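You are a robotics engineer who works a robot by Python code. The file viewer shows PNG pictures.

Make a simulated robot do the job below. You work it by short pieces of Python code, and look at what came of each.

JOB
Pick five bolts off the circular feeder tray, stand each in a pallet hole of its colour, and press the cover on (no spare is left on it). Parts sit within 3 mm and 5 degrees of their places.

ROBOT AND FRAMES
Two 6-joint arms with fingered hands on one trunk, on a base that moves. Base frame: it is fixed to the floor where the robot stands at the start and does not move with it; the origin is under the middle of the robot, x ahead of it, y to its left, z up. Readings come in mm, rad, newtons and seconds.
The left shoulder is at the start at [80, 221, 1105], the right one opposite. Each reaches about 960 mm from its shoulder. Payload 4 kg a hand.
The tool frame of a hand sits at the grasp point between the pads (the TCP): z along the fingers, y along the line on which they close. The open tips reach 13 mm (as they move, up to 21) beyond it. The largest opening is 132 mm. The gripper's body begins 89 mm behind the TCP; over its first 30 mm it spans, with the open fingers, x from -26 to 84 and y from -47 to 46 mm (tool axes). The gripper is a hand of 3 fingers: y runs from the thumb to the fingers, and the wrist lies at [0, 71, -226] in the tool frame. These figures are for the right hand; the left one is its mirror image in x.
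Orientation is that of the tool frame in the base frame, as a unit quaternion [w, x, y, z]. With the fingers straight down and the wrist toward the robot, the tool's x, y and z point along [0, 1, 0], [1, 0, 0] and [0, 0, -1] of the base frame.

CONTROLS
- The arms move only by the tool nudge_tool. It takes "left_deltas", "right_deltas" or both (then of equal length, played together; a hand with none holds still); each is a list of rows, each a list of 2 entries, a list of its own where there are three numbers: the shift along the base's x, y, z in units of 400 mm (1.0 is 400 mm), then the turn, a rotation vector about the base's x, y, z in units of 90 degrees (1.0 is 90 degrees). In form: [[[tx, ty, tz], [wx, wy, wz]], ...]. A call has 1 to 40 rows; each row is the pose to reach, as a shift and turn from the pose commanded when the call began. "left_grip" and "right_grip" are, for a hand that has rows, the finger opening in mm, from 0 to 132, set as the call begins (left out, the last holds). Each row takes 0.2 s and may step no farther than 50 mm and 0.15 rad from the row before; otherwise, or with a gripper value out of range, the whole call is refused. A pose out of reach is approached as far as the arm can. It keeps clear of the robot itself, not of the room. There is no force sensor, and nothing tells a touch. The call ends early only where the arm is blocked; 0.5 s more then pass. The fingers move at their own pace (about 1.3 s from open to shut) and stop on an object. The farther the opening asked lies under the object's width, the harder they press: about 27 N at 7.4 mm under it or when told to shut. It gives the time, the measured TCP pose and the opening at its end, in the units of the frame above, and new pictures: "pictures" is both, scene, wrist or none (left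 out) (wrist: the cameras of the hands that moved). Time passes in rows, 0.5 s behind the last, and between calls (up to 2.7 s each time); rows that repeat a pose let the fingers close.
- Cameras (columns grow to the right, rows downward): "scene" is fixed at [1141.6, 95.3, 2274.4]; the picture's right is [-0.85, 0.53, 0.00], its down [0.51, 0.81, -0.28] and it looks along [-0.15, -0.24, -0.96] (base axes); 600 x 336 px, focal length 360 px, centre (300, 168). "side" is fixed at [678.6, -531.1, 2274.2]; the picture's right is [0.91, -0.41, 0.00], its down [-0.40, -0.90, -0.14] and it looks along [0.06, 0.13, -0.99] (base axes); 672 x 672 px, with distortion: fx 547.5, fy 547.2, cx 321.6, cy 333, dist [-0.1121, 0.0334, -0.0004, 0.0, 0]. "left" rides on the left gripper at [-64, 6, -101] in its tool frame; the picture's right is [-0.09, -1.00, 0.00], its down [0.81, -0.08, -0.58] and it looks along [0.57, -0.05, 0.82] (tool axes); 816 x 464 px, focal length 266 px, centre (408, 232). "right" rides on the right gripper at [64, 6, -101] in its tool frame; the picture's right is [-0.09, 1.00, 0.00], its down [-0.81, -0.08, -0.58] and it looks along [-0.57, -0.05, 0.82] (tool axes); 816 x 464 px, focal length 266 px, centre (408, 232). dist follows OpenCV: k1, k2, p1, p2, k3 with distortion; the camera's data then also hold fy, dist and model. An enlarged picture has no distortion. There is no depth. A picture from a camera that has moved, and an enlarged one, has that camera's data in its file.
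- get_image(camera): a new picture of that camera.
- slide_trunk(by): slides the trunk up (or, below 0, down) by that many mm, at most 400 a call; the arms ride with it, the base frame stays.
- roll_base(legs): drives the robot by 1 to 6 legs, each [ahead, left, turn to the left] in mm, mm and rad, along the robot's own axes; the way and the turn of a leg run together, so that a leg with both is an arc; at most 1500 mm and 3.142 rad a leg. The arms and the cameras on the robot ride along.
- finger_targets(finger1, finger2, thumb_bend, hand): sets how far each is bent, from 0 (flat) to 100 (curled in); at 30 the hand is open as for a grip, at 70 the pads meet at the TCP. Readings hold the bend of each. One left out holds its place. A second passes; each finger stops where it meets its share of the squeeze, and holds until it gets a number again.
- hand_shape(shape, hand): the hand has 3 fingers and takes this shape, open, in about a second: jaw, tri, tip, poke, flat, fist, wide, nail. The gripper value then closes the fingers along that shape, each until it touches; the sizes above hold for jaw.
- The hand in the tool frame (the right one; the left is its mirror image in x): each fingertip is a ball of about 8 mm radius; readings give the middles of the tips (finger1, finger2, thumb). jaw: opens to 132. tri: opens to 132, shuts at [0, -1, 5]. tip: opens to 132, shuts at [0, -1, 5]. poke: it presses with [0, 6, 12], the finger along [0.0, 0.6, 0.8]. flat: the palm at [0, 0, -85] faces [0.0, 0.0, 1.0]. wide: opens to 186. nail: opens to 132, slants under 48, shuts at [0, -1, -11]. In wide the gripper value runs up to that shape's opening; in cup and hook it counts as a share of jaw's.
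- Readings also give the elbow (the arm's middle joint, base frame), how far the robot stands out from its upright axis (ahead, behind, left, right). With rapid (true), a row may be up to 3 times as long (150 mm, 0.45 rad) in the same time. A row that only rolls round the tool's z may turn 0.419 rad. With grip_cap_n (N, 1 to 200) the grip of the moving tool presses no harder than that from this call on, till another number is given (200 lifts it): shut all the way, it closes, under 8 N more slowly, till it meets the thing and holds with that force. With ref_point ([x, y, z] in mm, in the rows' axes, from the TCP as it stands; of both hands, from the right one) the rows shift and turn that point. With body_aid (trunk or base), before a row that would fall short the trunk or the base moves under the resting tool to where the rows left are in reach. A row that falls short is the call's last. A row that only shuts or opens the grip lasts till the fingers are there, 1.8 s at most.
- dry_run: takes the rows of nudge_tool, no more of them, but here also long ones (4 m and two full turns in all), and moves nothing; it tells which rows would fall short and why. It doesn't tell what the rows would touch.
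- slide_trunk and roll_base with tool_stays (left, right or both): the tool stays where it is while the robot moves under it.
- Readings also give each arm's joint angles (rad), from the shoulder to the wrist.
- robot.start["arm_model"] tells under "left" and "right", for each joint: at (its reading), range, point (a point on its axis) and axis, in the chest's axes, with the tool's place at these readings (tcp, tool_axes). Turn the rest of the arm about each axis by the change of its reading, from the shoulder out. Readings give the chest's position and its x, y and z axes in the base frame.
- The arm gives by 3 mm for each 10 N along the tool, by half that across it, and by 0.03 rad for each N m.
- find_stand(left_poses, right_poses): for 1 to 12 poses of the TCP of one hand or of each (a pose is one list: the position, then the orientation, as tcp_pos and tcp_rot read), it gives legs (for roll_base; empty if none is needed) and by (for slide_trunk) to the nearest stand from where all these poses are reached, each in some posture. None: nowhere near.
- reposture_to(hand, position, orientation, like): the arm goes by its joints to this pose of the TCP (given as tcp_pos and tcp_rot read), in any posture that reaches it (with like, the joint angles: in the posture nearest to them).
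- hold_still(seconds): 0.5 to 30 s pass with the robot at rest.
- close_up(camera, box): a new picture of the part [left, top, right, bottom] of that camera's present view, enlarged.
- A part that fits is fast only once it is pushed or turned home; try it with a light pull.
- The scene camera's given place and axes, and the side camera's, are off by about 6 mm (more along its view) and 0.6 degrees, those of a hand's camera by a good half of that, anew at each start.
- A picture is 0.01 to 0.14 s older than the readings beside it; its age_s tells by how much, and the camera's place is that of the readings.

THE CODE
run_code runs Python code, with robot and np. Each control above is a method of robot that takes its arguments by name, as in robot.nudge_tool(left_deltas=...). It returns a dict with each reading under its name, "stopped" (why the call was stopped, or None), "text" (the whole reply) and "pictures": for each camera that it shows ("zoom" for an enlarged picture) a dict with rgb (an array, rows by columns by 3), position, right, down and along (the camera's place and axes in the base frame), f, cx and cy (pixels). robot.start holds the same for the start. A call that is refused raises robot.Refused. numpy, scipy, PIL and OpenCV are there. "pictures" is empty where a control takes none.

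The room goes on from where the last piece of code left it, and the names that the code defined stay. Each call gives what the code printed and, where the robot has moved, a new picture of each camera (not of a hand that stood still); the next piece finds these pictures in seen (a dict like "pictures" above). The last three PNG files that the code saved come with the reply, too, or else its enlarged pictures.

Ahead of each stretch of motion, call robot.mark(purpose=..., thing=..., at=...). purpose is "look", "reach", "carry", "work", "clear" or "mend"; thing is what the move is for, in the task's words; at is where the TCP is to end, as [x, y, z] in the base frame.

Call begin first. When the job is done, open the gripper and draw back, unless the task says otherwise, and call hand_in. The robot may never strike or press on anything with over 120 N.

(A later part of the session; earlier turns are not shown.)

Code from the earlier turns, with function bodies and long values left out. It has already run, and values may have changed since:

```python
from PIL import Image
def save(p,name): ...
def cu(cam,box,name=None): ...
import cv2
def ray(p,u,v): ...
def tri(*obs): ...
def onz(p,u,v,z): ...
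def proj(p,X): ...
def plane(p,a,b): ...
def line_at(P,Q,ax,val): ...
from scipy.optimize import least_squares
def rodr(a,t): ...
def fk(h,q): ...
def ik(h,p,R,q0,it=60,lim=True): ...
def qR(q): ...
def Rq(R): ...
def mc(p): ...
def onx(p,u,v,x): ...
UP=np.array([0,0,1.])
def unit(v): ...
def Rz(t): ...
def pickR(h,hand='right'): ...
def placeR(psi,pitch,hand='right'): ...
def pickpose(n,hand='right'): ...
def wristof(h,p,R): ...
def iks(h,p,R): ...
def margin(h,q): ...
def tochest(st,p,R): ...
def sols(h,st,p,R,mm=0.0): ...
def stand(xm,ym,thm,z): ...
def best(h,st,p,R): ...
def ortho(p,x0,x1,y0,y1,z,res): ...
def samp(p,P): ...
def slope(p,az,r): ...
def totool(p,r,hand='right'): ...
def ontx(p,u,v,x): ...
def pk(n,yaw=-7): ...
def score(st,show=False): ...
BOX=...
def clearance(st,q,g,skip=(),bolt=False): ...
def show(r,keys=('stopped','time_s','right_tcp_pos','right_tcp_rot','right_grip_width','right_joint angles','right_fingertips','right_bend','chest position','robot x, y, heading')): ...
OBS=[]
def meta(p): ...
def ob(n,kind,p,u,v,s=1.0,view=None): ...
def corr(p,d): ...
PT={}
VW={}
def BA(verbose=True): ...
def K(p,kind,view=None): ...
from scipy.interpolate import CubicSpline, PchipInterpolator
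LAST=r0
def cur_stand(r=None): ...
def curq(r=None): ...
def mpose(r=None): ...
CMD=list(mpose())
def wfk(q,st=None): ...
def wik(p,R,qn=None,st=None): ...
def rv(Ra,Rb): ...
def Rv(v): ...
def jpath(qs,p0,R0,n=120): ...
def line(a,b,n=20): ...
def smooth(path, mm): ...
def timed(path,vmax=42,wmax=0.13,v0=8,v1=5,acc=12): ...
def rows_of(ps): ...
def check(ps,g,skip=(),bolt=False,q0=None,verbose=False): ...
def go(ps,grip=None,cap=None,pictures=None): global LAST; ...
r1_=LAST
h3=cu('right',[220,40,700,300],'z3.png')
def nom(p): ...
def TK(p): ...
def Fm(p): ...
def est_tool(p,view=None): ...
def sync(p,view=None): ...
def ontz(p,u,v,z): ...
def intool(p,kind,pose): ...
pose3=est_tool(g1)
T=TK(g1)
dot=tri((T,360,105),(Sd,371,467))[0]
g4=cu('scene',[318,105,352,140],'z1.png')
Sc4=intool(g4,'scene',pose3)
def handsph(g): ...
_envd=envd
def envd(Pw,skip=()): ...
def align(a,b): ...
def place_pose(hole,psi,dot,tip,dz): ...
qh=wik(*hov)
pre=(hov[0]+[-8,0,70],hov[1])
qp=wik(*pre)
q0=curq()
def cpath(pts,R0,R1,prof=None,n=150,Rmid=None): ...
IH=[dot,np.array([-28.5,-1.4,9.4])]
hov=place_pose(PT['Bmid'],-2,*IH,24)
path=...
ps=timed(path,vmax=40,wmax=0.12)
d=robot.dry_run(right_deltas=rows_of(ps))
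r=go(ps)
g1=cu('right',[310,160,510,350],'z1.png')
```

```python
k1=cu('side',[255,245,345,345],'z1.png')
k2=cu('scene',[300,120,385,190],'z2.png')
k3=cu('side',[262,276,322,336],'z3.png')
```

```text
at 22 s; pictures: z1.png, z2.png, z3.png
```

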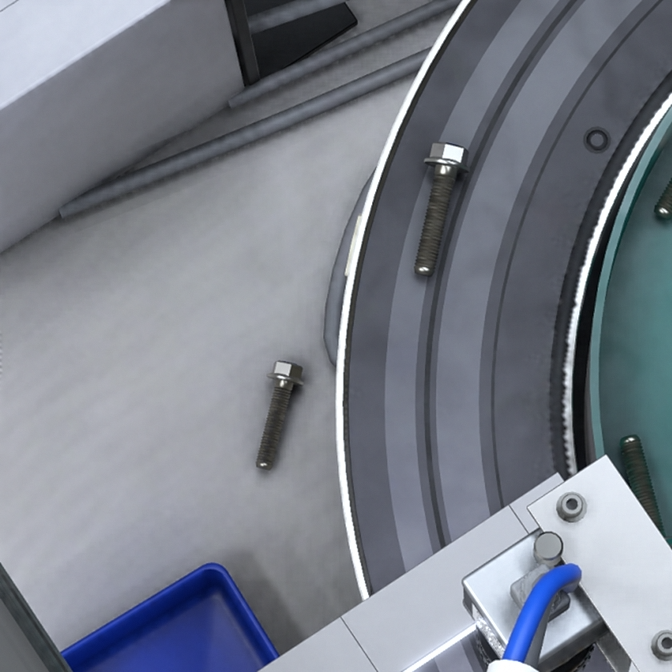

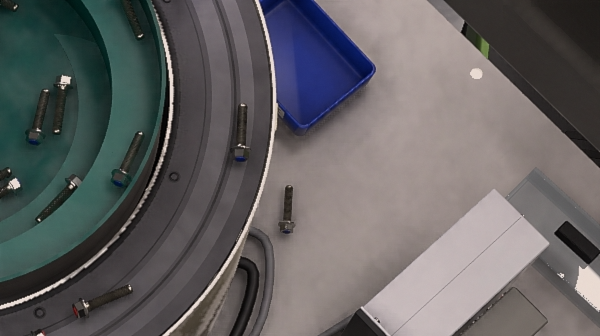

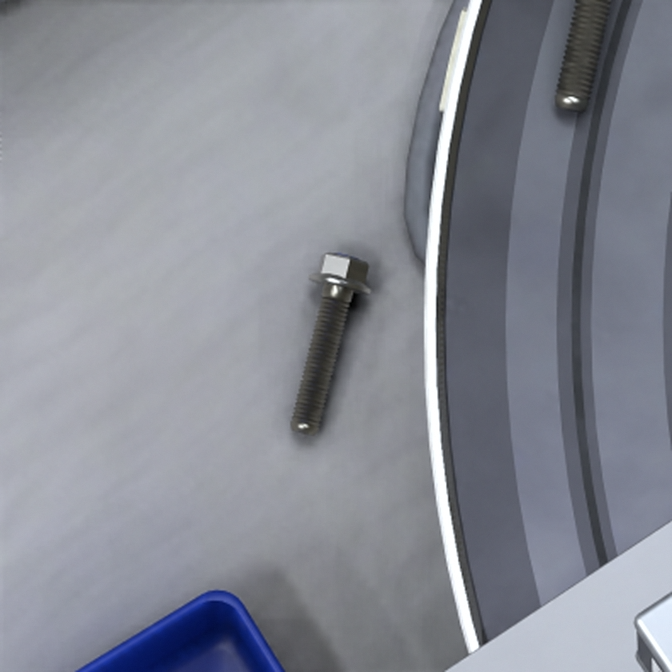

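```python
ob('Bmid','hand',g1,423,297,1.5,'v4');ob('Rmid','hand',g1,335,418,1.5,'v4')
g6=cu('right',[240,100,520,260],'z1.png')
BA();print(VW)
a=K(k3,'side');b=K(k2,'scene')
print('head',tri((a,346,256),(b,286,232)),'tip',tri((a,304,428),(b,289,187)))
zt=PT['tablebolt'][2]
print('flange',onz(a,310,279,zt+8),onz(a,371,290,zt+8))
cen=PT['center'][:2]
print('rim',[np.linalg.norm(onz(a,*p,983)[:2]-cen).round(1) for p in[(424,350),(430,200),(438,500)]])
print('drum foot',[(onz(b,*p,zt).round(),np.linalg.norm(onz(b,*p,zt)[:2]-cen).round(1)) for p in[(243,245),(235,290),(215,325),(258,228),(272,260)]])
print('bin',[onz(K(k1,'side'),*p,z).round() for z in(zt+35,) for p in[(215,563),(62,652),(278,655)]],tri((K(k1,'side'),215,566),(b,293,128)))
Image.fromarray(np.asarray(r1_['pictures']['right']['rgb'] if r1_['pictures'] else h3['rgb']).astype(np.uint8)).save('z2.png')
k4=cu('scene',[290,160,350,235],'z3.png')
```

```text
{'side': array([ 2.74, -1.07, -3.46,  0.98, -0.21, -0.27]), 'scene': array([-1.33,  0.77, -8.13, -0.45,  4.38, -4.23]), 'hand': array([-0.35, -0.87, -6.56,  4.48,  2.08,  1.26])}
{'Bend': array([654.2,  88.4, 712.4]), 'Bmid': array([644.7, 141.6, 712.1]), 'Rfar': array([635.3, 195. , 711.8]), 'Rmid': array([614.4, 164. , 711.4]), 'Rnear': array([623.9, 110.6, 711.6]), 'b1dot': array([ 767.3, -290.1,  989. ]), 'center': array([ 983.5, -382.9,  970.8]), 'edot': array([ 890. , -346.3,  964.2]), 'o_f1': array([11.9, 74. ,  5.3]), 'o_th': array([ -0.1, -75.2,   3.9]), 'ped h2': array([861.6, 185.8, 987. ]), 'ped h3': array([1008.4,  213. ,  988.4]), 'ped hole': array([882.3,  67.7, 989.4]), 'plate corner': array([ 796.8, -338. , 1027.3]), 'pscrew': array([ 794.5, -361.9, 1033.9]), 'screw': array([ 863.6, -223.5,  980.2]), 'screw2': array([1011.5, -185.1,  981.3]), 't_f1':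 array([11.8, 21.3,  5.1]), 't_f2': array([-11.8,  21.3,   5.4]), 't_th': array([  0.2, -22. ,   4.3]), 'tablebolt': array([429.8,  74.2, 676.3])}
big res [('plate corner', 'scene', None, array([ 3. , -0.4])), ('plate corner', 'hand', 'v0', array([-0.1, -2.2]))]
{'v0': array([ 0.13, -0.14,  0.03,  0.6 ,  0.63,  0.75]), 'v1': array([-0.19, -0.18, -0.27,  0.29, -0.6 , -0.81]), 'v2': array([ 0.3 ,  0.14,  0.22, -0.25,  0.3 ,  0.16]), 'v4': array([ 0.18, -0.05, -0.03,  0.06,  0.17, -0.07])}
head (array([ 738.7 , -191.6 ,  688.12]), [0.2, 0.2]) tip (array([ 710.07, -228.75,  684.06]), [0.0, 0.0])
flange [ 727.48 -192.52  684.27] [ 741.11 -201.82  684.27]
rim [np.float64(268.7), np.float64(268.8), np.float64(268.4)]
drum foot [(array([ 778., -205.,  676.]), np.float64(271.6)), (array([ 810., -171.,  676.]), np.float64(273.8)), (array([ 845., -153.,  676.]), np.float64(268.8)), (array([ 757., -212.,  676.]), np.float64(284.3)), (array([ 763., -178.,  676.]), np.float64(301.3))]
bin [array([ 673., -265.,  711.]), array([ 598., -274.,  711.]), array([ 682., -313.,  711.])] (array([ 676.59, -268.53,  709.7 ]), [4.8, 4.8])
at 22 s; pictures: z1.png, z2.png, z3.png
```

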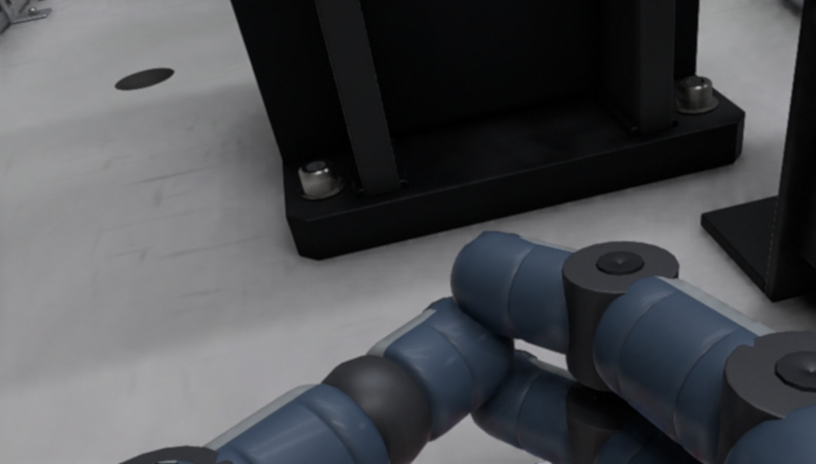

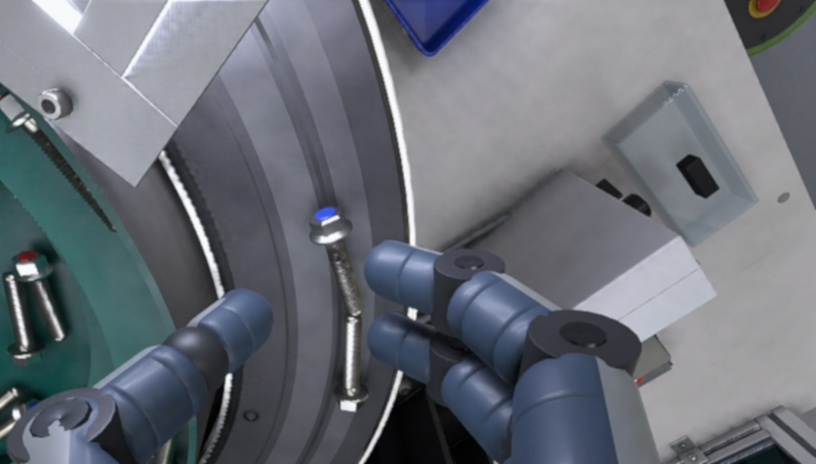

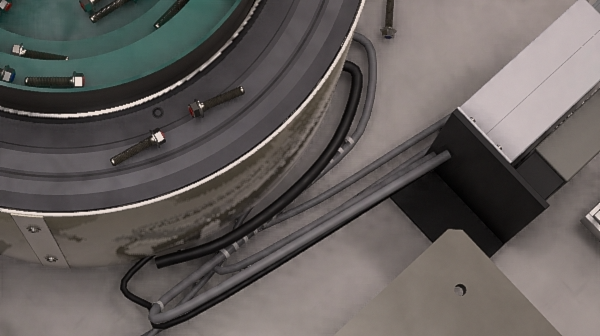

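```python
robot.mark(purpose='mend',thing='fallen blue bolt on the table',at=[700,-190,780])
BOX['bin']=(540,630,-480,-368,668,712)
BOX['knob']=(555,580,-195,-140,700,840)
_envd2=envd
def envd(Pw,skip=()):
    a=_envd2(Pw,skip);rho=np.linalg.norm(Pw[:,:2]-cen,axis=1);d=np.stack([rho-270,Pw[:,2]-940],-1)
    if 'drum' not in skip:a['drum']=np.linalg.norm(np.maximum(d,0),axis=1)+np.minimum(d.max(1),0)
    return a
b=list(BOX['table']);b[5]=678;BOX['table']=tuple(b)
def Raz(a): return pickR([np.cos(np.radians(a)),np.sin(np.radians(a))])
# where on the table can the hand stand, at which turn?
for P_ in([720,-205],[690,-200],[660,-200],[620,-200],[560,-200],[530,-220]):
    row=[]
    for az in range(120,260,15):
        q=wik(np.array(P_+[690.]),Raz(az));c=clearance(cur_stand(),q,36,skip=('table',));n=min(c,key=lambda k:c[k][0]);row.append('%d:%s%d/%.2f'%(az,n[:2],c[n][0],margin('right',q)))
    print(P_,' '.join(row))
print([onz(K(k3,'side'),*p,684).round() for p in[(405,190),(412,240),(425,262),(420,100)]])
print([onz(K(k2,'scene'),*p,710).round() for p in[(293,128),(376,68),(310,0)]],[mc(onz(K(k2,'scene'),*p,710)).round() for p in[(293,128),(376,68),(310,0)]])
r=robot.hand_shape(shape='nail',hand='right');LAST=r;show(r)
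```

```text
[720, -205] 120:ri-34/-0.08 135:ri-15/-0.00 150:ri-6/0.10 165:ri-4/0.22 180:ri1/0.36 195:ri2/0.42 210:ri-5/0.41 225:ri-10/0.36 240:ri-10/0.25 255:ri-8/0.05
[690, -200] 120:ri-9/-0.10 135:ri8/-0.03 150:ct11/0.07 165:ct4/0.19 180:ct1/0.34 195:ct0/0.42 210:ct3/0.42 225:ct9/0.37 240:ri16/0.27 255:ri19/0.08
[660, -200] 120:ri13/-0.11 135:ct18/-0.04 150:ct7/0.06 165:ct1/0.18 180:ct-1/0.32 195:ct-2/0.42 210:ct0/0.42 225:ct5/0.38 240:ct15/0.29 255:ct30/0.10
[620, -200] 120:ct13/-0.12 135:ct12/-0.05 150:ct3/0.05 165:ct-2/0.17 180:ct-5/0.31 195:ct-5/0.42 210:ct0/0.43 225:ct12/0.40 240:ct27/0.32 255:bi40/0.14
[560, -200] 120:ct17/-0.11 135:ct5/-0.05 150:ct-1/0.04 165:ct0/0.15 180:ct7/0.28 195:ct21/0.40 210:co21/0.43 225:co24/0.43 240:co30/0.38 255:co38/0.23
[530, -220] 120:ct32/-0.07 135:ct22/-0.00 150:ct19/0.09 165:ct25/0.20 180:co35/0.33 195:co36/0.41 210:bi34/0.44 225:bi29/0.44 240:bi30/0.39 255:bi37/0.19
[array([ 760., -181.,  684.]), array([ 756., -194.,  684.]), array([ 757., -201.,  684.]), array([ 774., -160.,  684.])]
[array([ 681., -271.,  710.]), array([ 577., -280.,  710.]), array([ 592., -374.,  710.])] [array([ 627., -380.,  710.]), array([ 523., -371.,  710.]), array([ 522., -466.,  710.])]
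{'stopped': None, 'time_s': 23.1, 'right_tcp_pos': [635.7, 141.5, 767.1], 'right_tcp_rot': [0.0, 0.748, -0.025, 0.663], 'right_grip_width': 129.7, 'right_joint angles': [-0.545, -0.056, 0.0, 1.136, 1.187, 0.841, 0.716], 'right_fingertips': [[11.9, 67.6, 8.5], [-11.5, 67.0, 7.1], [0.7, -72.1, 4.9]], 'right_bend': [34.0, 33.0, 31.0], 'chest position': [146.1, -140.4, 1363.0], 'robot x, y, heading': [145.6, -140.9, 0.882]}
at 23 s; pictures: scene, right, side
```

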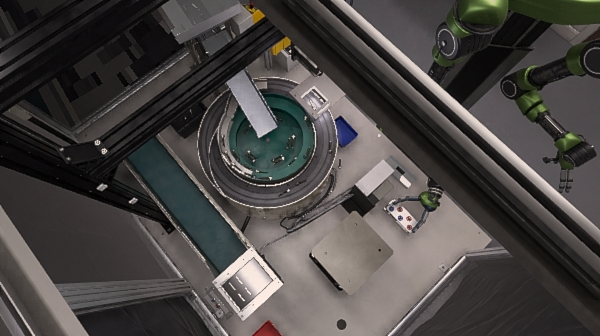

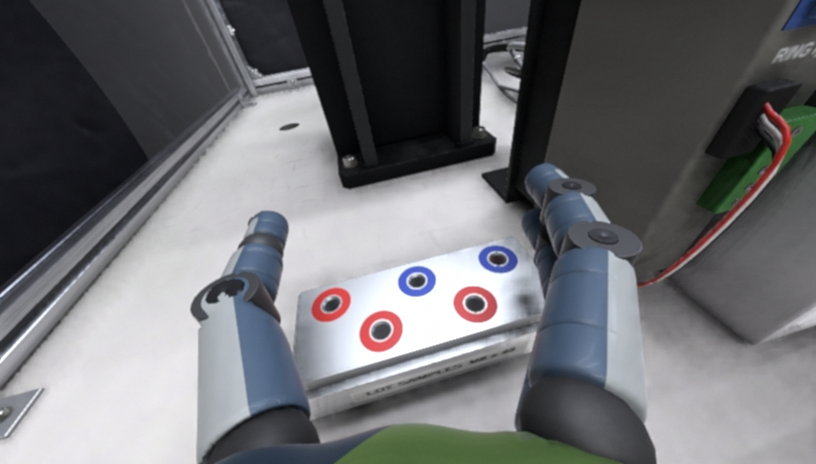

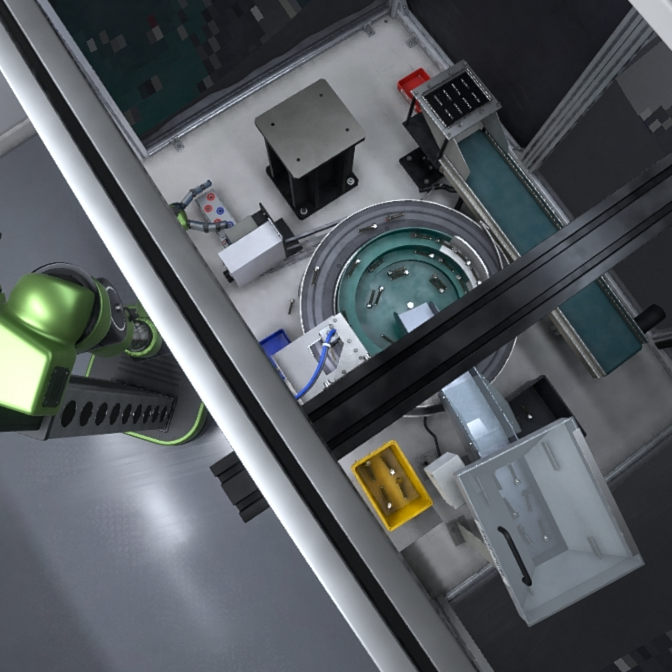

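```python
g7=cu('right',[290,225,550,385],'z1.png')
BOX['bin']=(520,632,-480,-370,668,712)
def refine_ring(p,u,v,rad,col):
    im=np.asarray(p['rgb']).astype(float);R_,G_,B_=im[...,0],im[...,1],im[...,2]
    m=((R_-np.maximum(G_,B_))>0.25*R_+8) if col=='r' else ((B_-np.maximum(R_,G_))>0.25*B_+8)
    yy,xx=np.mgrid[:im.shape[0],:im.shape[1]];m&=(xx-u)**2+(yy-v)**2<rad**2
    cs,_=cv2.findContours(m.astype(np.uint8),cv2.RETR_EXTERNAL,cv2.CHAIN_APPROX_NONE);c=max(cs,key=len);return c.reshape(-1,2).astype(float)
def ring_centre(p,kind,view,n,col):
    a=K(p,kind,view);u,v=proj(a,PT[n]);rad=15*p['f']/np.linalg.norm(PT[n]-a['position'])*1.2
    c=refine_ring(p,u,v,rad,col);W=np.array([onz(a,*x,PT[n][2])[:2] for x in c])
    s=least_squares(lambda x:np.linalg.norm(W-x[:2],axis=1)-x[2],np.r_[PT[n][:2],11],loss='cauchy',f_scale=0.2)
    return proj(a,np.r_[s.x[:2],PT[n][2]]),s.x
HC={'Rfar':'r','Rmid':'r','Bmid':'b','Rnear':'r','Bend':'b'}
OBS[:]=[o for o in OBS if o[6]!='v4']
for n,c in HC.items():
    uv,x=ring_centre(g7,'hand','v4',n,c);print(n,uv,x);ob(n,'hand',g7,*uv,1.0,'v4')
BA();print(VW['v4'])
FH,FT=np.array([738.7,-191.6,688.]),np.array([710.07,-228.75,684.]);hh=unit((FH-FT)*[1,1,0]);nn=np.array([hh[1],-hh[0],0])
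Rp=Raz(243);th0=FH-17*hh+16*nn;th0[2]=679+8.8+2.5
def tcp_for_thumb(th,R,tt=(0,-51,8)): return th-R@np.array(tt,float)
p0=tcp_for_thumb(th0,Rp);print(p0)
hov=(p0+[-6,4,45],Rp)
path=cpath([CMD[0],[590,95,840],[545,-40,865],[590,-175,835],hov[0]+[-22,2,35],hov[0]],CMD[1],Rp,([0,.08,.75,1],[0,.04,.97,1]))
ps=timed(path,vmax=40,wmax=0.13);check(ps,84,verbose=True)
d=robot.dry_run(right_deltas=rows_of(ps));print(d['text'])
```

```text
Rfar [150.13 228.45] [635.92 195.5   12.12]
Rmid [294.88 304.4 ] [615.08 163.98  12.09]
Bmid [398.56 160.89] [645.36 141.64  11.96]
Rnear [566.87 226.67] [624.61 110.04  11.97]
Bend [632.81  97.22] [654.65  88.14  11.88]
{'side': array([ 3.15, -0.61, -3.75,  1.39, -0.55, -0.74]), 'scene': array([-1.52,  0.72, -7.83, -0.56,  4.65, -5.41]), 'hand': array([-0.45, -0.84, -6.51,  4.44,  2.71,  1.2 ])}
{'Bend': array([654. ,  88.4, 713.2]), 'Bmid': array([644.4, 141.5, 713.2]), 'Rfar': array([635. , 194.8, 713. ]), 'Rmid': array([614.2, 163.7, 712.9]), 'Rnear': array([623.7, 110.4, 713. ]), 'b1dot': array([ 767.3, -290. ,  989.1]), 'center': array([ 983.6, -382.6,  970.7]), 'edot': array([ 890. , -346.1,  964.2]), 'o_f1': array([11.9, 74. ,  5.3]), 'o_th': array([ -0.1, -75.2,   3.9]), 'ped h2': array([861.2, 185.7, 987.9]), 'ped h3': array([1008. ,  213. ,  989.2]), 'ped hole': array([882.1,  67.8, 990.1]), 'plate corner': array([ 796.8, -337.9, 1027.3]), 'pscrew': array([ 794.6, -361.8, 1033.9]), 'screw': array([ 863.6, -223.4,  980.3]), 'screw2': array([1011.4, -184.8,  981.5]), 't_f1': array([11.8, 21.3,  5.1]), 't_f2': array([-11.8,  21.3,   5.4]), 't_th': array([  0.2, -22. ,   4.3]), 'tablebolt': array([429.8,  73.9, 677.3])}
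big res [('plate corner', 'scene', None, array([ 3.2, -0.4])), ('plate corner', 'hand', 'v0', array([-0.2, -2.2]))]
[ 0.18 -0.    0.08  0.07  0.26 -0.09]
[ 695.55 -191.68  698.3 ]
0 [-0.56 -0.09  1.2   1.23  0.85  0.68] [632. 134. 777.]
1 [-0.6  -0.13  1.32  1.34  0.9   0.6 ] [620. 125. 797.]
2 [-0.67 -0.17  1.45  1.46  1.01  0.54] [604. 111. 822.]
3 [-0.71 -0.18  1.54  1.54  1.13  0.54] [592.  98. 837.]
4 [-0.73 -0.19  1.61  1.6   1.23  0.56] [583.  84. 848.]
5 [-0.75 -0.2   1.68  1.64  1.32  0.59] [575.  70. 855.]
6 [-0.76 -0.21  1.73  1.68  1.41  0.63] [568.  56. 859.]
7 [-0.75 -0.22  1.79  1.72  1.49  0.68] [562.  40. 862.]
8 [-0.74 -0.23  1.85  1.76  1.56  0.73] [557.  25. 864.]
9 [-0.73 -0.26  1.92  1.8   1.62  0.78] [552.   9. 866.]
10 [-0.7  -0.28  1.98  1.85  1.67  0.84] [549.  -7. 866.]
11 [-0.66 -0.32  2.05  1.9   1.71  0.9 ] [546. -25. 866.]
12 [-0.61 -0.36  2.11  1.95  1.74  0.96] [545. -43. 865.]
13 [-0.54 -0.4   2.18  2.01  1.74  1.03] [545. -61. 864.]
14 [-0.46 -0.45  2.24  2.08  1.73  1.08] [546. -81. 862.]
15 [-0.34 -0.51  2.3   2.16  1.68  1.12] [ 549. -102.  859.]
16 [-0.17 -0.56  2.35  2.26  1.6   1.13] [ 554. -124.  856.]
17 [ 0.06 -0.59  2.37  2.37  1.48  1.08] [ 564. -148.  849.]
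18 [ 0.35 -0.57  2.34  2.52  1.34  0.94] [ 587. -173.  837.]
19 [ 0.51 -0.5   2.26  2.6   1.27  0.84] [ 619. -184.  818.]
20 [ 0.58 -0.41  2.14  2.64  1.22  0.81] [ 650. -186.  796.]
21 [ 0.62 -0.35  2.03  2.65  1.17  0.81] [ 673. -186.  771.]
22 [ 0.64 -0.32  1.95  2.65  1.12  0.82] [ 684. -187.  753.]
23 [ 0.64 -0.3   1.91  2.65  1.1   0.82] [ 690. -188.  743.]
rows 24 joint margin (np.float64(0.196), 17) max joint step 0.29 end q [ 0.64 -0.3   1.91  2.65  1.1   0.82] {'table': (51, 'row', 23, 'sph', 36), 'grey': (40, 'row', 10, 'sph', 36), 'cover': (39, 'row', 0, 'sph', 17), 'pallet': (42, 'row', 0, 'sph', 27), 'ctrl': (-5, 'row', 15, 'sph', 36), 'knob': (21, 'row', 15, 'sph', 36), 'ring': (22, 'row', 23, 'sph', 38), 'drum': (22, 'row', 23, 'sph', 38)}
right hand would fall short: row 19, 20, 21, 22, 23, 24 (row 19: the arm would meet the robot's body; short by 16.0 mm and 0.052 rad; another posture of the arm reaches the last pose; with body_aid the robot looks for a place from which the rows are in reach)
right fingertips at the last pose, as now bent (base frame): [[623.0, -166.0, 735.0], [633.0, -145.0, 736.0], [753.0, -219.0, 738.0]]
at 23 s; pictures: scene, side, z1.png
```

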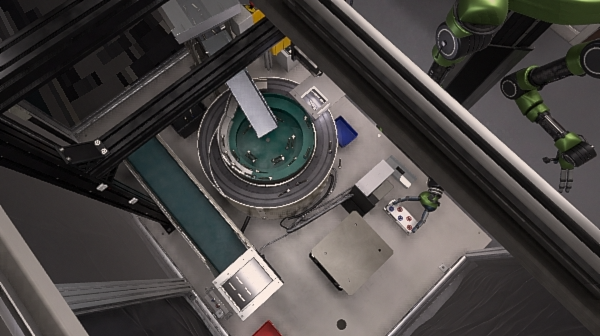

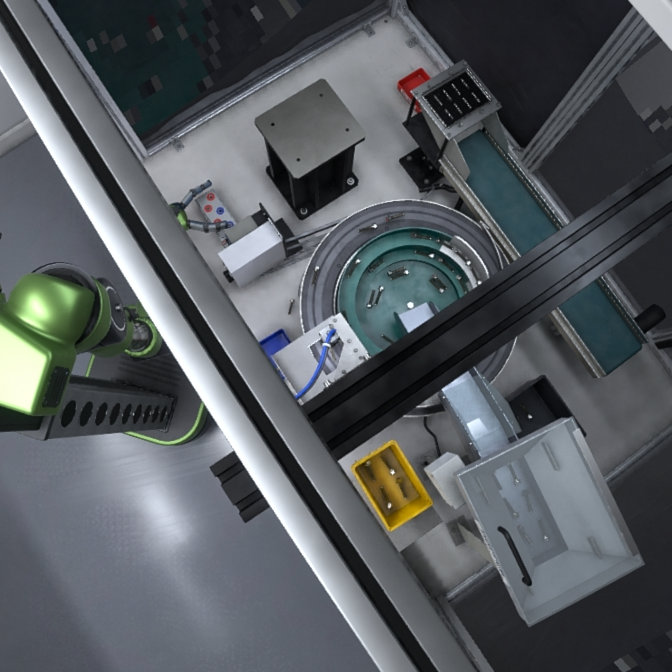

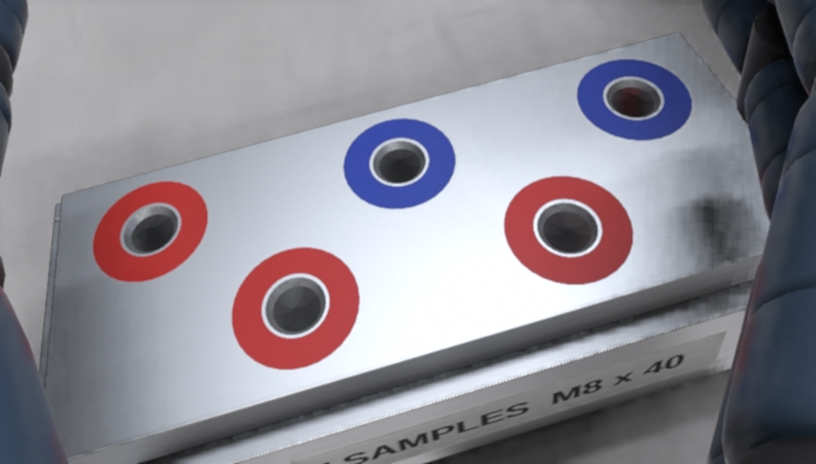

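```python
path=cpath([CMD[0],[632,115,865],[645,10,935],[655,-125,925],[668,-186,850],hov[0]+[-8,0,35],hov[0]],CMD[1],Rp,([0,.08,.75,1],[0,.04,.97,1]))
ps=timed(path,vmax=42,wmax=0.135);check(ps,84,verbose=True)
d=robot.dry_run(right_deltas=rows_of(ps));print(d['text'])
```

```text
0 [-0.54 -0.08  1.2   1.22  0.84  0.68] [637. 137. 780.]
1 [-0.56 -0.11  1.32  1.32  0.85  0.59] [635. 134. 804.]
2 [-0.57 -0.14  1.48  1.46  0.91  0.49] [632. 127. 837.]
3 [-0.58 -0.15  1.59  1.56  0.99  0.44] [632. 116. 863.]
4 [-0.57 -0.15  1.68  1.63  1.07  0.43] [633. 103. 881.]
5 [-0.56 -0.16  1.76  1.69  1.14  0.44] [635.  89. 896.]
6 [-0.54 -0.16  1.83  1.74  1.21  0.45] [637.  73. 907.]
7 [-0.51 -0.17  1.9   1.79  1.28  0.47] [639.  57. 917.]
8 [-0.47 -0.17  1.97  1.83  1.34  0.49] [641.  40. 925.]
9 [-0.42 -0.18  2.04  1.88  1.39  0.51] [644.  23. 931.]
10 [-0.37 -0.18  2.1   1.94  1.44  0.54] [646.   5. 936.]
11 [-0.31 -0.19  2.17  1.99  1.49  0.56] [647. -13. 940.]
12 [-0.24 -0.2   2.22  2.05  1.54  0.59] [648. -32. 943.]
13 [-0.15 -0.21  2.28  2.12  1.57  0.62] [650. -51. 944.]
14 [-0.06 -0.22  2.33  2.2   1.6   0.64] [651. -71. 942.]
15 [ 0.06 -0.24  2.36  2.29  1.61  0.67] [652. -92. 938.]
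16 [ 0.19 -0.27  2.39  2.4   1.6   0.69] [ 654. -115.  930.]
17 [ 0.36 -0.3   2.38  2.52  1.56  0.7 ] [ 657. -143.  913.]
18 [ 0.51 -0.33  2.33  2.62  1.46  0.69] [ 662. -171.  883.]
19 [ 0.6  -0.35  2.24  2.66  1.35  0.7 ] [ 669. -187.  847.]
20 [ 0.63 -0.34  2.12  2.67  1.25  0.74] [ 676. -189.  807.]
21 [ 0.63 -0.33  2.02  2.66  1.17  0.79] [ 682. -188.  775.]
22 [ 0.64 -0.31  1.95  2.65  1.12  0.81] [ 687. -188.  753.]
23 [ 0.64 -0.3   1.91  2.65  1.1   0.82] [ 690. -188.  743.]
rows 24 joint margin (np.float64(0.177), 16) max joint step 0.17 end q [ 0.64 -0.3   1.91  2.65  1.1   0.82] {'grey': (27, 'row', 6, 'sph', 27), 'cover': (38, 'row', 0, 'sph', 17), 'pallet': (44, 'row', 0, 'sph', 27), 'ctrl': (26, 'row', 17, 'sph', 27), 'knob': (50, 'row', 18, 'sph', 27), 'ring': (22, 'row', 23, 'sph', 38), 'drum': (22, 'row', 23, 'sph', 38), 'table': (51, 'row', 23, 'sph', 36)}
every row is in reach
right fingertips at the last pose, as now bent (base frame): [[623.0, -166.0, 735.0], [633.0, -145.0, 736.0], [753.0, -219.0, 738.0]]
at 23 s; pictures: scene, side
```

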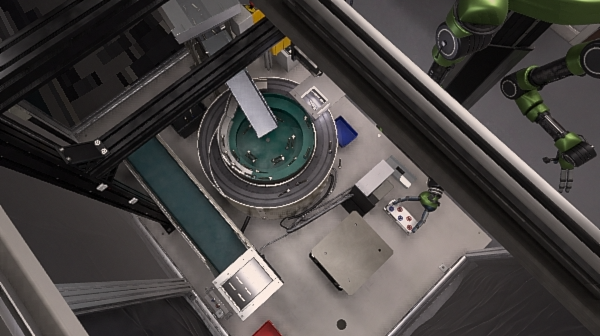

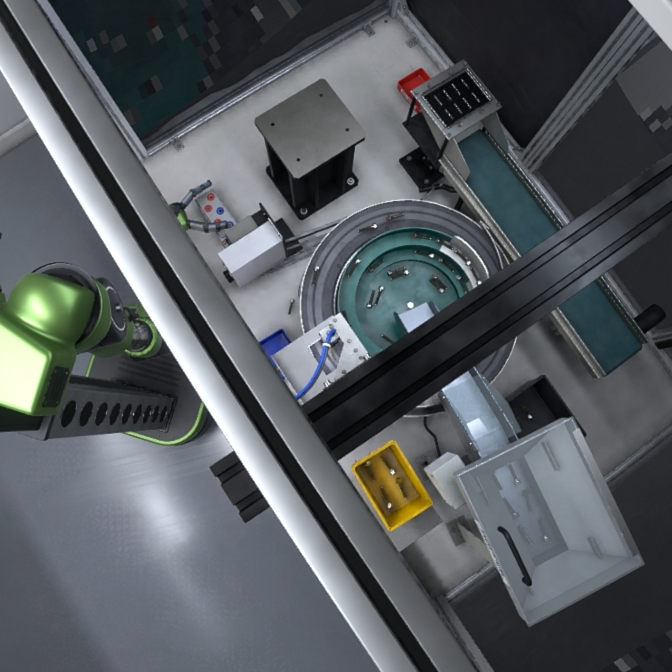

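```python
path=cpath([CMD[0],[630,120,872],[645,12,948],[654,-128,936],[666,-190,855],hov[0]+[-8,0,35],hov[0]],CMD[1],Rp,([0,.08,.75,1],[0,.04,.97,1]))
ps=timed(path,vmax=42,wmax=0.135);check(ps,84)
r=go(ps,grip=84);print(r['right_fingertips'],r['right_bend']);r5_=LAST
g1=cu('right',[230,130,430,330],'z1.png')
```

```text
rows 24 joint margin (np.float64(0.146), 16) max joint step 0.18 end q [ 0.64 -0.3   1.91  2.65  1.1   0.82] {'grey': (37, 'row', 6, 'sph', 27), 'cover': (39, 'row', 0, 'sph', 17), 'pallet': (45, 'row', 0, 'sph', 27), 'ctrl': (35, 'row', 17, 'sph', 27), 'knob': (57, 'row', 18, 'sph', 27), 'ring': (22, 'row', 23, 'sph', 38), 'drum': (22, 'row', 23, 'sph', 38), 'table': (51, 'row', 23, 'sph', 36)}
t 28.4 stopped None tcp [ 688.  -185.7  742.5] err [-1.6  2.  -0.8] rot err [-0.1  -0.06  0.25] grip 83.5 q [ 0.64 -0.31  1.92  2.65  1.1   0.83] chest [146.9, -141.8, 1362.6]
[[11.9, 50.0, 4.5], [-11.6, 48.8, 4.9], [0.0, -51.3, 4.1]] [44.0, 45.0, 45.0]
at 28 s; pictures: scene, right, side, z1.png
```

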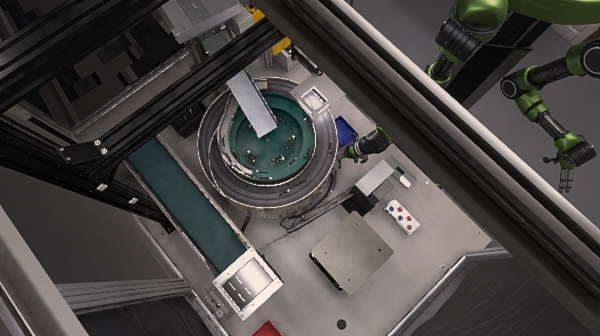

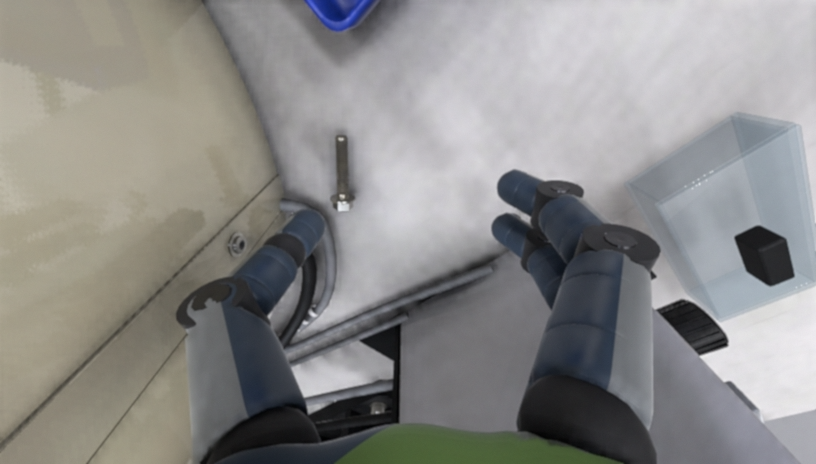

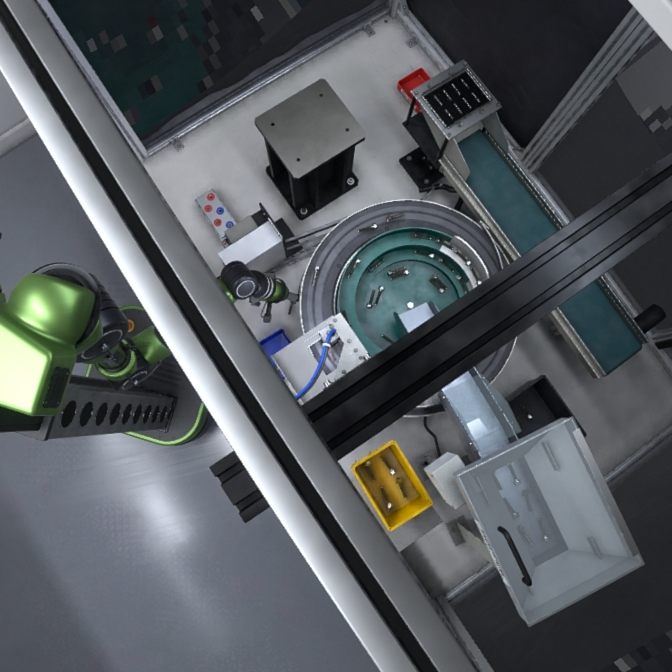

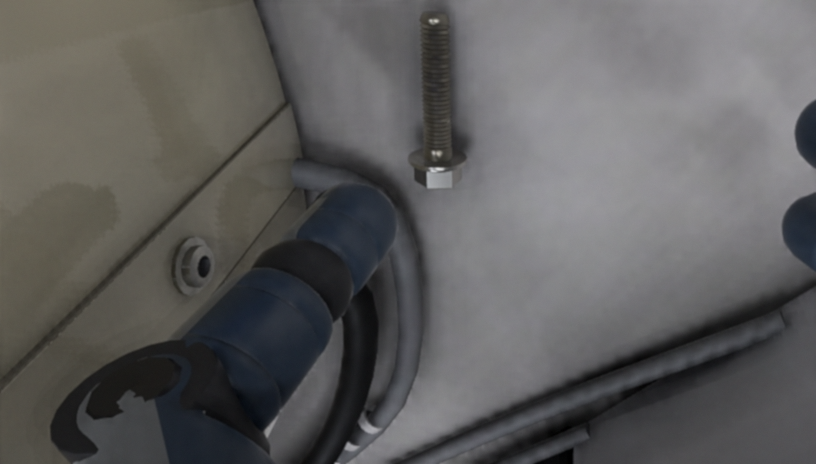

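```python
CMD[0]=CMD[0]+[-2.3,2.3,0]
a=K(g1,'hand');s=K(k3,'side')
print('flange',tri((a,437,161),(s,340.5,284.5)),'tip',tri((a,434,19),(s,304,428),(K(k2,'scene'),289,187)))
fl=tri((a,437,161),(s,340.5,284.5))[0]
print('flange dia',np.linalg.norm(onz(a,408,162,fl[2])-onz(a,467,160,fl[2])))
print('drum foot',[(onz(a,*p,679).round(),np.linalg.norm(onz(a,*p,679)[:2]-cen).round()) for p in[(255,0),(288,102),(302,157)]],'cable',[onz(a,*p,683).round() for p in[(305,162),(360,175),(405,215)]])
print('tool',est_tool(g1)[0],CMD[0])
g8=cu('right',[600,90,816,330],'z1.png')
print('bin',onz(K(LAST['pictures']['right'] if LAST['pictures'] else seen['right'],'hand'),340,30,712))
```

```text
flange (array([ 733.91, -196.88,  688.21]), [0.9, 0.9]) tip (array([ 709.82, -228.18,  684.25]), [0.9, 0.4, 0.5])
flange dia 17.297458378952072
drum foot [(array([ 748., -256.,  679.]), np.float64(267.0)), (array([ 763., -231.,  679.]), np.float64(268.0)), (array([ 773., -216.,  679.]), np.float64(269.0))] cable [array([ 770., -215.,  683.]), array([ 760., -203.,  683.]), array([ 758., -185.,  683.])]
tool [ 687.86 -186.17  742.97] [ 687.25 -185.38  743.3 ]
bin [ 671.92 -263.91  712.  ]
at 28 s; pictures: z1.png
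```

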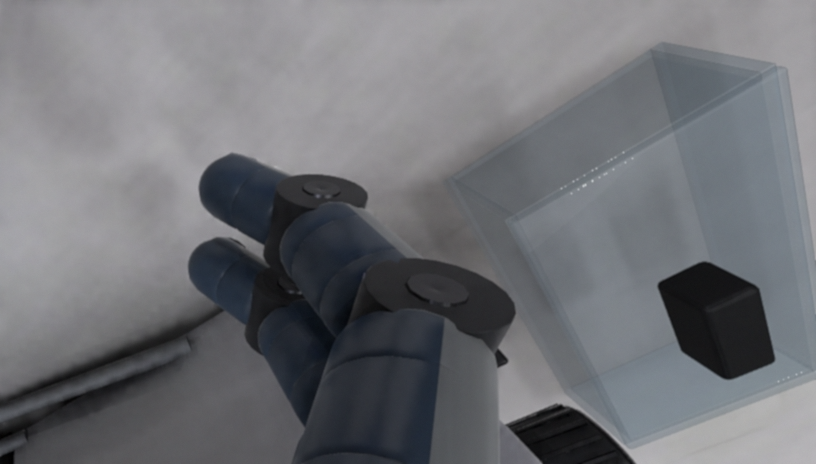

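```python
FH=np.array([738.4,-191.2,689.]);hh=unit([733.91-709.82,-196.88+228.18,0]);nn=np.array([hh[1],-hh[0],0])
apex=FH-77*hh;apex[2]=0
th0=FH-17*hh+16*nn;th0[2]=692
TT=(0,-51.3,4.1)
def tharc(a):
    v=th0*[1,1,0]-apex;t=apex+Rz(np.radians(a))@v;t[2]=th0[2];return tcp_for_thumb(t,Rp,TT),Rp
p0=tharc(0)
ps=timed(smooth(line(CMD,(p0[0]+[0,0,14],Rp))+line((p0[0]+[0,0,14],Rp),p0),8),vmax=16,v0=5,v1=3,acc=5)+timed([tharc(a) for a in np.linspace(0,46,30)],vmax=6,v0=3,v1=2,acc=2)
check(ps,84)
r=go(ps);
g1=cu('right',[200,60,600,300],'z1.png')
```

```text
rows 15 joint margin (np.float64(0.224), 0) max joint step 0.05 end q [ 0.52 -0.36  1.82  2.55  1.03  1.04] {'table': (4, 'row', 4, 'sph', 36), 'ctrl': (2, 'row', 12, 'sph', 17), 'ring': (15, 'row', 3, 'sph', 38), 'drum': (15, 'row', 3, 'sph', 38), 'knob': (24, 'row', 14, 'sph', 52), 'cover': (35, 'row', 14, 'sph', 35)}
t 32.1 stopped None tcp [ 654.4 -167.8  696.7] err [ 1.6 -0.6  0.6] rot err [0.   0.   0.34] grip 83.5 q [ 0.53 -0.36  1.82  2.56  1.02  1.02] chest [146.7, -141.8, 1362.6]
at 32 s; pictures: scene, right, side, z1.png
```

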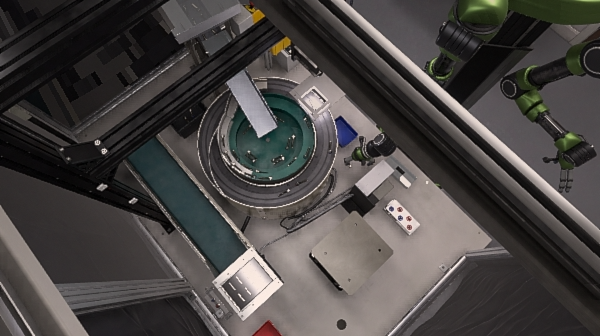

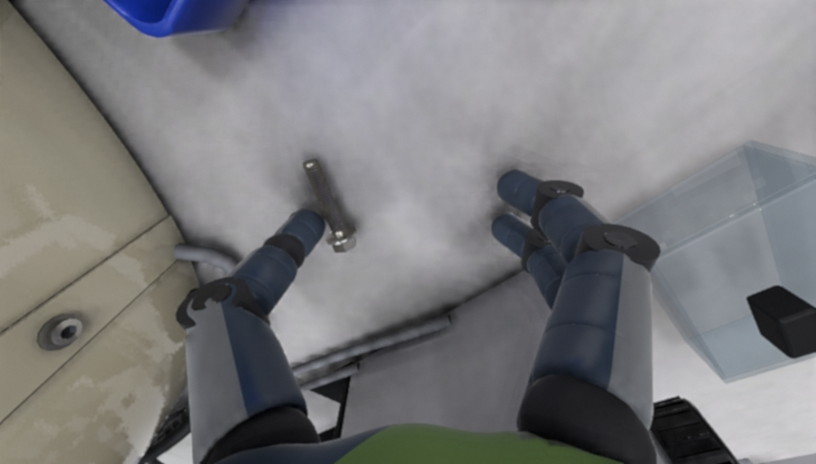

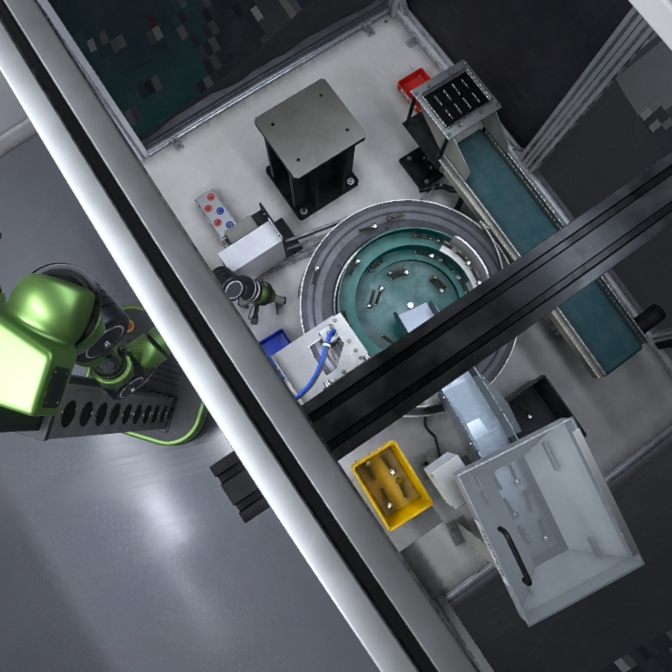

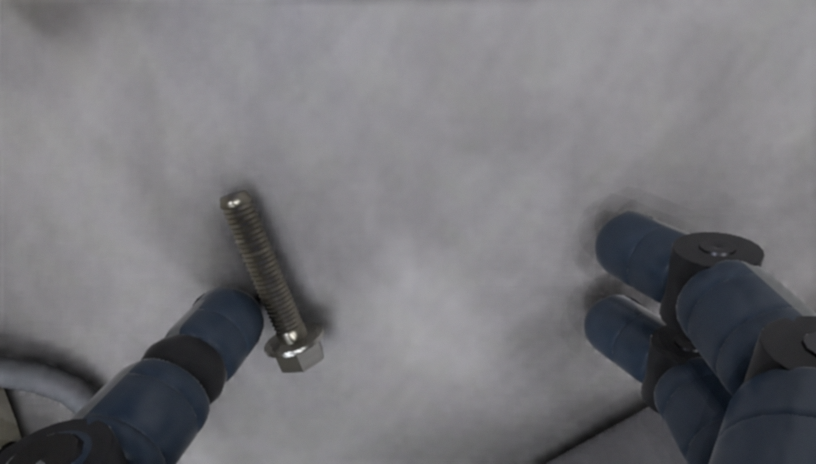

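```python
def lying(a,fl_uv,tip_uv,zs):
    fl=onz(a,*fl_uv,zs+8.5);tp=onz(a,*tip_uv,zs+4.1);h=unit((fl-tp)*[1,1,0]);hd=fl+7.3*h
    print('flange',fl,'tip',tp,'len',np.linalg.norm(fl-tp).round(1),'heading',np.degrees(np.arctan2(h[1],h[0])).round(1),'head top',hd);return hd,h
a=K(g1,'hand');hd,h=lying(a,(294,341),(235,201),680)
p,R=est_tool(g1);print('thumb',p+R@TT,'rel',(hd-(p+R@TT))@h,(hd-(p+R@TT))@np.cross(UP,h))
k5=cu('scene',[335,120,405,190],'z1.png');k6=cu('side',[205,245,305,345],'z2.png')
for P_ in([690,-185],[675,-190],[660,-195],[645,-200],[660,-210],[630,-215]):
    row=[]
    for az in range(100,170,10):
        q=wik(np.array(P_+[680.]),Raz(az));c=clearance(cur_stand(),q,36,skip=('table',));n=min(c,key=lambda k:c[k][0]);row.append('%d:%s%d/%.2f'%(az,n[:2],c[n][0],margin('right',q)))
    print(P_,' '.join(row))
```

```text
flange [ 689.17 -177.66  688.5 ] tip [ 677.33 -214.32  684.1 ] len 38.8 heading 72.1 head top [ 691.42 -170.72  688.5 ]
thumb [ 698.85 -192.77  691.22] rel 18.697099610639807 13.852928263187898
[690, -185] 100:ri-20/-0.24 110:ri-10/-0.13 120:ri1/-0.08 130:ct8/-0.04 140:ct0/0.01 150:ct-6/0.08 160:ct-10/0.15
[675, -190] 100:ri-13/-0.23 110:ri-2/-0.13 120:ri8/-0.09 130:ct10/-0.05 140:ct2/0.01 150:ct-4/0.07 160:ct-9/0.15
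[660, -195] 100:ri-4/-0.22 110:ri5/-0.12 120:ct12/-0.09 130:ct12/-0.05 140:ct4/0.01 150:ct-2/0.07 160:ct-7/0.15
[645, -200] 100:ri4/-0.22 110:ct12/-0.12 120:ct14/-0.09 130:ct14/-0.05 140:ct6/0.01 150:ct0/0.08 160:ct-5/0.15
[660, -210] 100:ri-13/-0.19 110:ri-4/-0.11 120:ri6/-0.08 130:ri18/-0.03 140:bi13/0.03 150:bi8/0.10 160:ct3/0.17
[630, -215] 100:ri8/-0.19 110:ri17/-0.11 120:bi27/-0.08 130:bi20/-0.03 140:bi13/0.03 150:bi8/0.10 160:ct3/0.18
at 32 s; pictures: z1.png, z2.png
```

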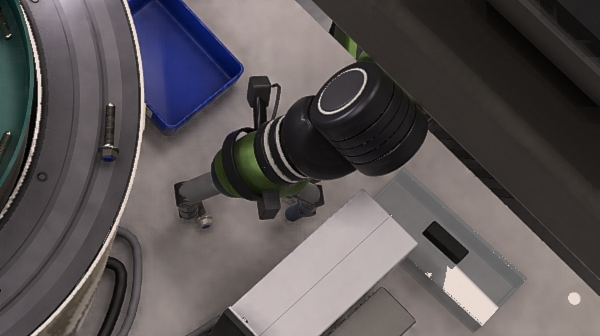

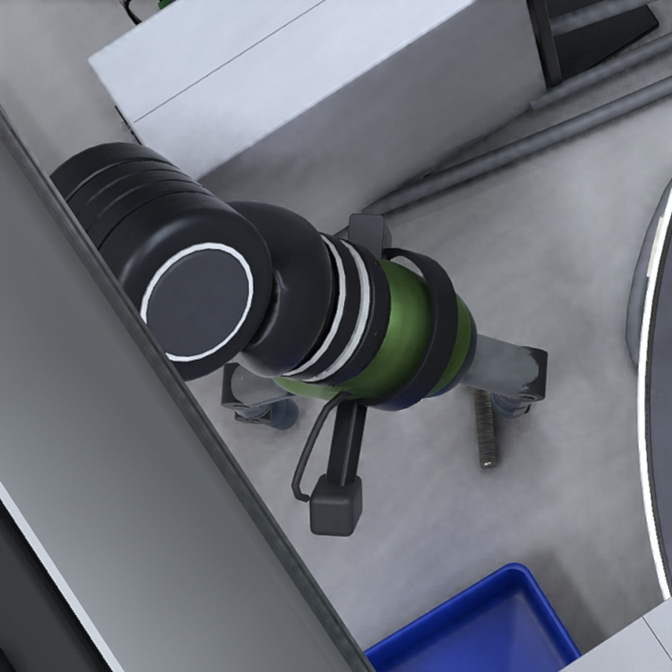

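```python
def dirv(a): return np.array([np.cos(np.radians(a)),np.sin(np.radians(a)),0])
ang=72.1;P=hd-6*h;L=40.;Ps=[];s=0
while ang<136:
    b=np.radians(np.interp(s,[0,18,28,80],[38,38,10,8]));hh=dirv(ang);n=dirv(ang+90)
    t=P+4.2*hh-15.8*n;t[2]=691.5;Ps.append(t)
    P=P+0.5*(np.cos(b)*n-np.sin(b)*hh);ang+=np.degrees(0.5*np.cos(b)/L);s+=0.5
print('final head top',P+6*dirv(ang),'grasp',P-9*dirv(ang),'thumb',Ps[0],Ps[-1])
Rp2=Raz(255);TT2=np.array([0,-39.3,4.1]);thn=CMD[0]+CMD[1]@np.array(TT)
# the fingers narrow in the first second; the thumb backs off the shank and passes the flange
pa=(tcp_for_thumb(thn-9*dirv(162),Rp2,TT2),Rp2);pb=(tcp_for_thumb(Ps[0]-6*dirv(162)+2*dirv(72),Rp2,TT2),Rp2);pc=(tcp_for_thumb(Ps[0],Rp2,TT2),Rp2)
ps=[line(CMD,pa,4)[i] for i in(1,2,3)]+timed(smooth(line(pa,pb)+line(pb,pc),8),vmax=8,v0=5,v1=4,acc=3)+timed([(tcp_for_thumb(t,Rp2,TT2),Rp2) for t in Ps],vmax=6,v0=4,v1=2,acc=2)
check(ps,60,verbose=True);print(robot.dry_run(right_deltas=rows_of(ps))['text'])
```

```text
final head top [ 644.71 -200.66  688.5 ] grasp [ 655.57 -211.01  688.5 ] thumb [ 705.9  -177.29  691.5 ] [ 657.38 -190.15  691.5 ]
0 [ 0.56 -0.36  1.82  2.6   0.97  0.93] [ 658. -173.  696.]
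1 [ 0.61 -0.36  1.82  2.66  0.91  0.8 ] [ 664. -178.  696.]
2 [ 0.65 -0.36  1.81  2.73  0.87  0.67] [ 669. -183.  696.]
3 [ 0.63 -0.35  1.81  2.72  0.87  0.69] [ 671. -178.  696.]
4 [ 0.61 -0.34  1.8   2.7   0.88  0.72] [ 672. -173.  696.]
5 [ 0.59 -0.34  1.8   2.69  0.89  0.74] [ 672. -167.  696.]
6 [ 0.58 -0.35  1.81  2.69  0.89  0.75] [ 668. -167.  696.]
7 [ 0.58 -0.36  1.81  2.68  0.89  0.75] [ 663. -167.  696.]
8 [ 0.58 -0.38  1.82  2.68  0.89  0.76] [ 658. -168.  696.]
9 [ 0.58 -0.39  1.83  2.68  0.89  0.76] [ 653. -170.  696.]
10 [ 0.58 -0.4   1.84  2.67  0.88  0.77] [ 647. -172.  696.]
11 [ 0.57 -0.42  1.85  2.67  0.88  0.77] [ 642. -172.  696.]
12 [ 0.57 -0.43  1.86  2.67  0.88  0.78] [ 636. -173.  696.]
13 [ 0.57 -0.45  1.87  2.66  0.87  0.79] [ 631. -175.  696.]
14 [ 0.57 -0.46  1.88  2.66  0.87  0.79] [ 626. -177.  696.]
15 [ 0.57 -0.47  1.89  2.66  0.86  0.79] [ 622. -179.  696.]
16 [ 0.57 -0.48  1.89  2.66  0.86  0.79] [ 619. -180.  696.]
rows 17 joint margin (np.float64(0.136), 2) max joint step 0.13 end q [ 0.57 -0.48  1.89  2.66  0.86  0.79] {'table': (4, 'row', 16, 'sph', 36), 'ctrl': (7, 'row', 0, 'sph', 17), 'cover': (26, 'row', 13, 'sph', 29), 'knob': (29, 'row', 11, 'sph', 52), 'ring': (45, 'row', 2, 'sph', 38), 'drum': (45, 'row', 2, 'sph', 38)}
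right hand would fall short: row 13, 14, 15, 16, 17 (row 13: the arm would meet the robot's body; short by 6.0 mm and 0.0 rad; the last pose is in reach with the trunk moved by 100.0 mm; with body_aid the robot looks for a place from which the rows are in reach)
right fingertips at the last pose, as now bent (base frame): [[569.0, -179.0, 690.0], [576.0, -156.0, 690.0], [669.0, -194.0, 691.0]]
at 32 s; pictures: scene, side
```

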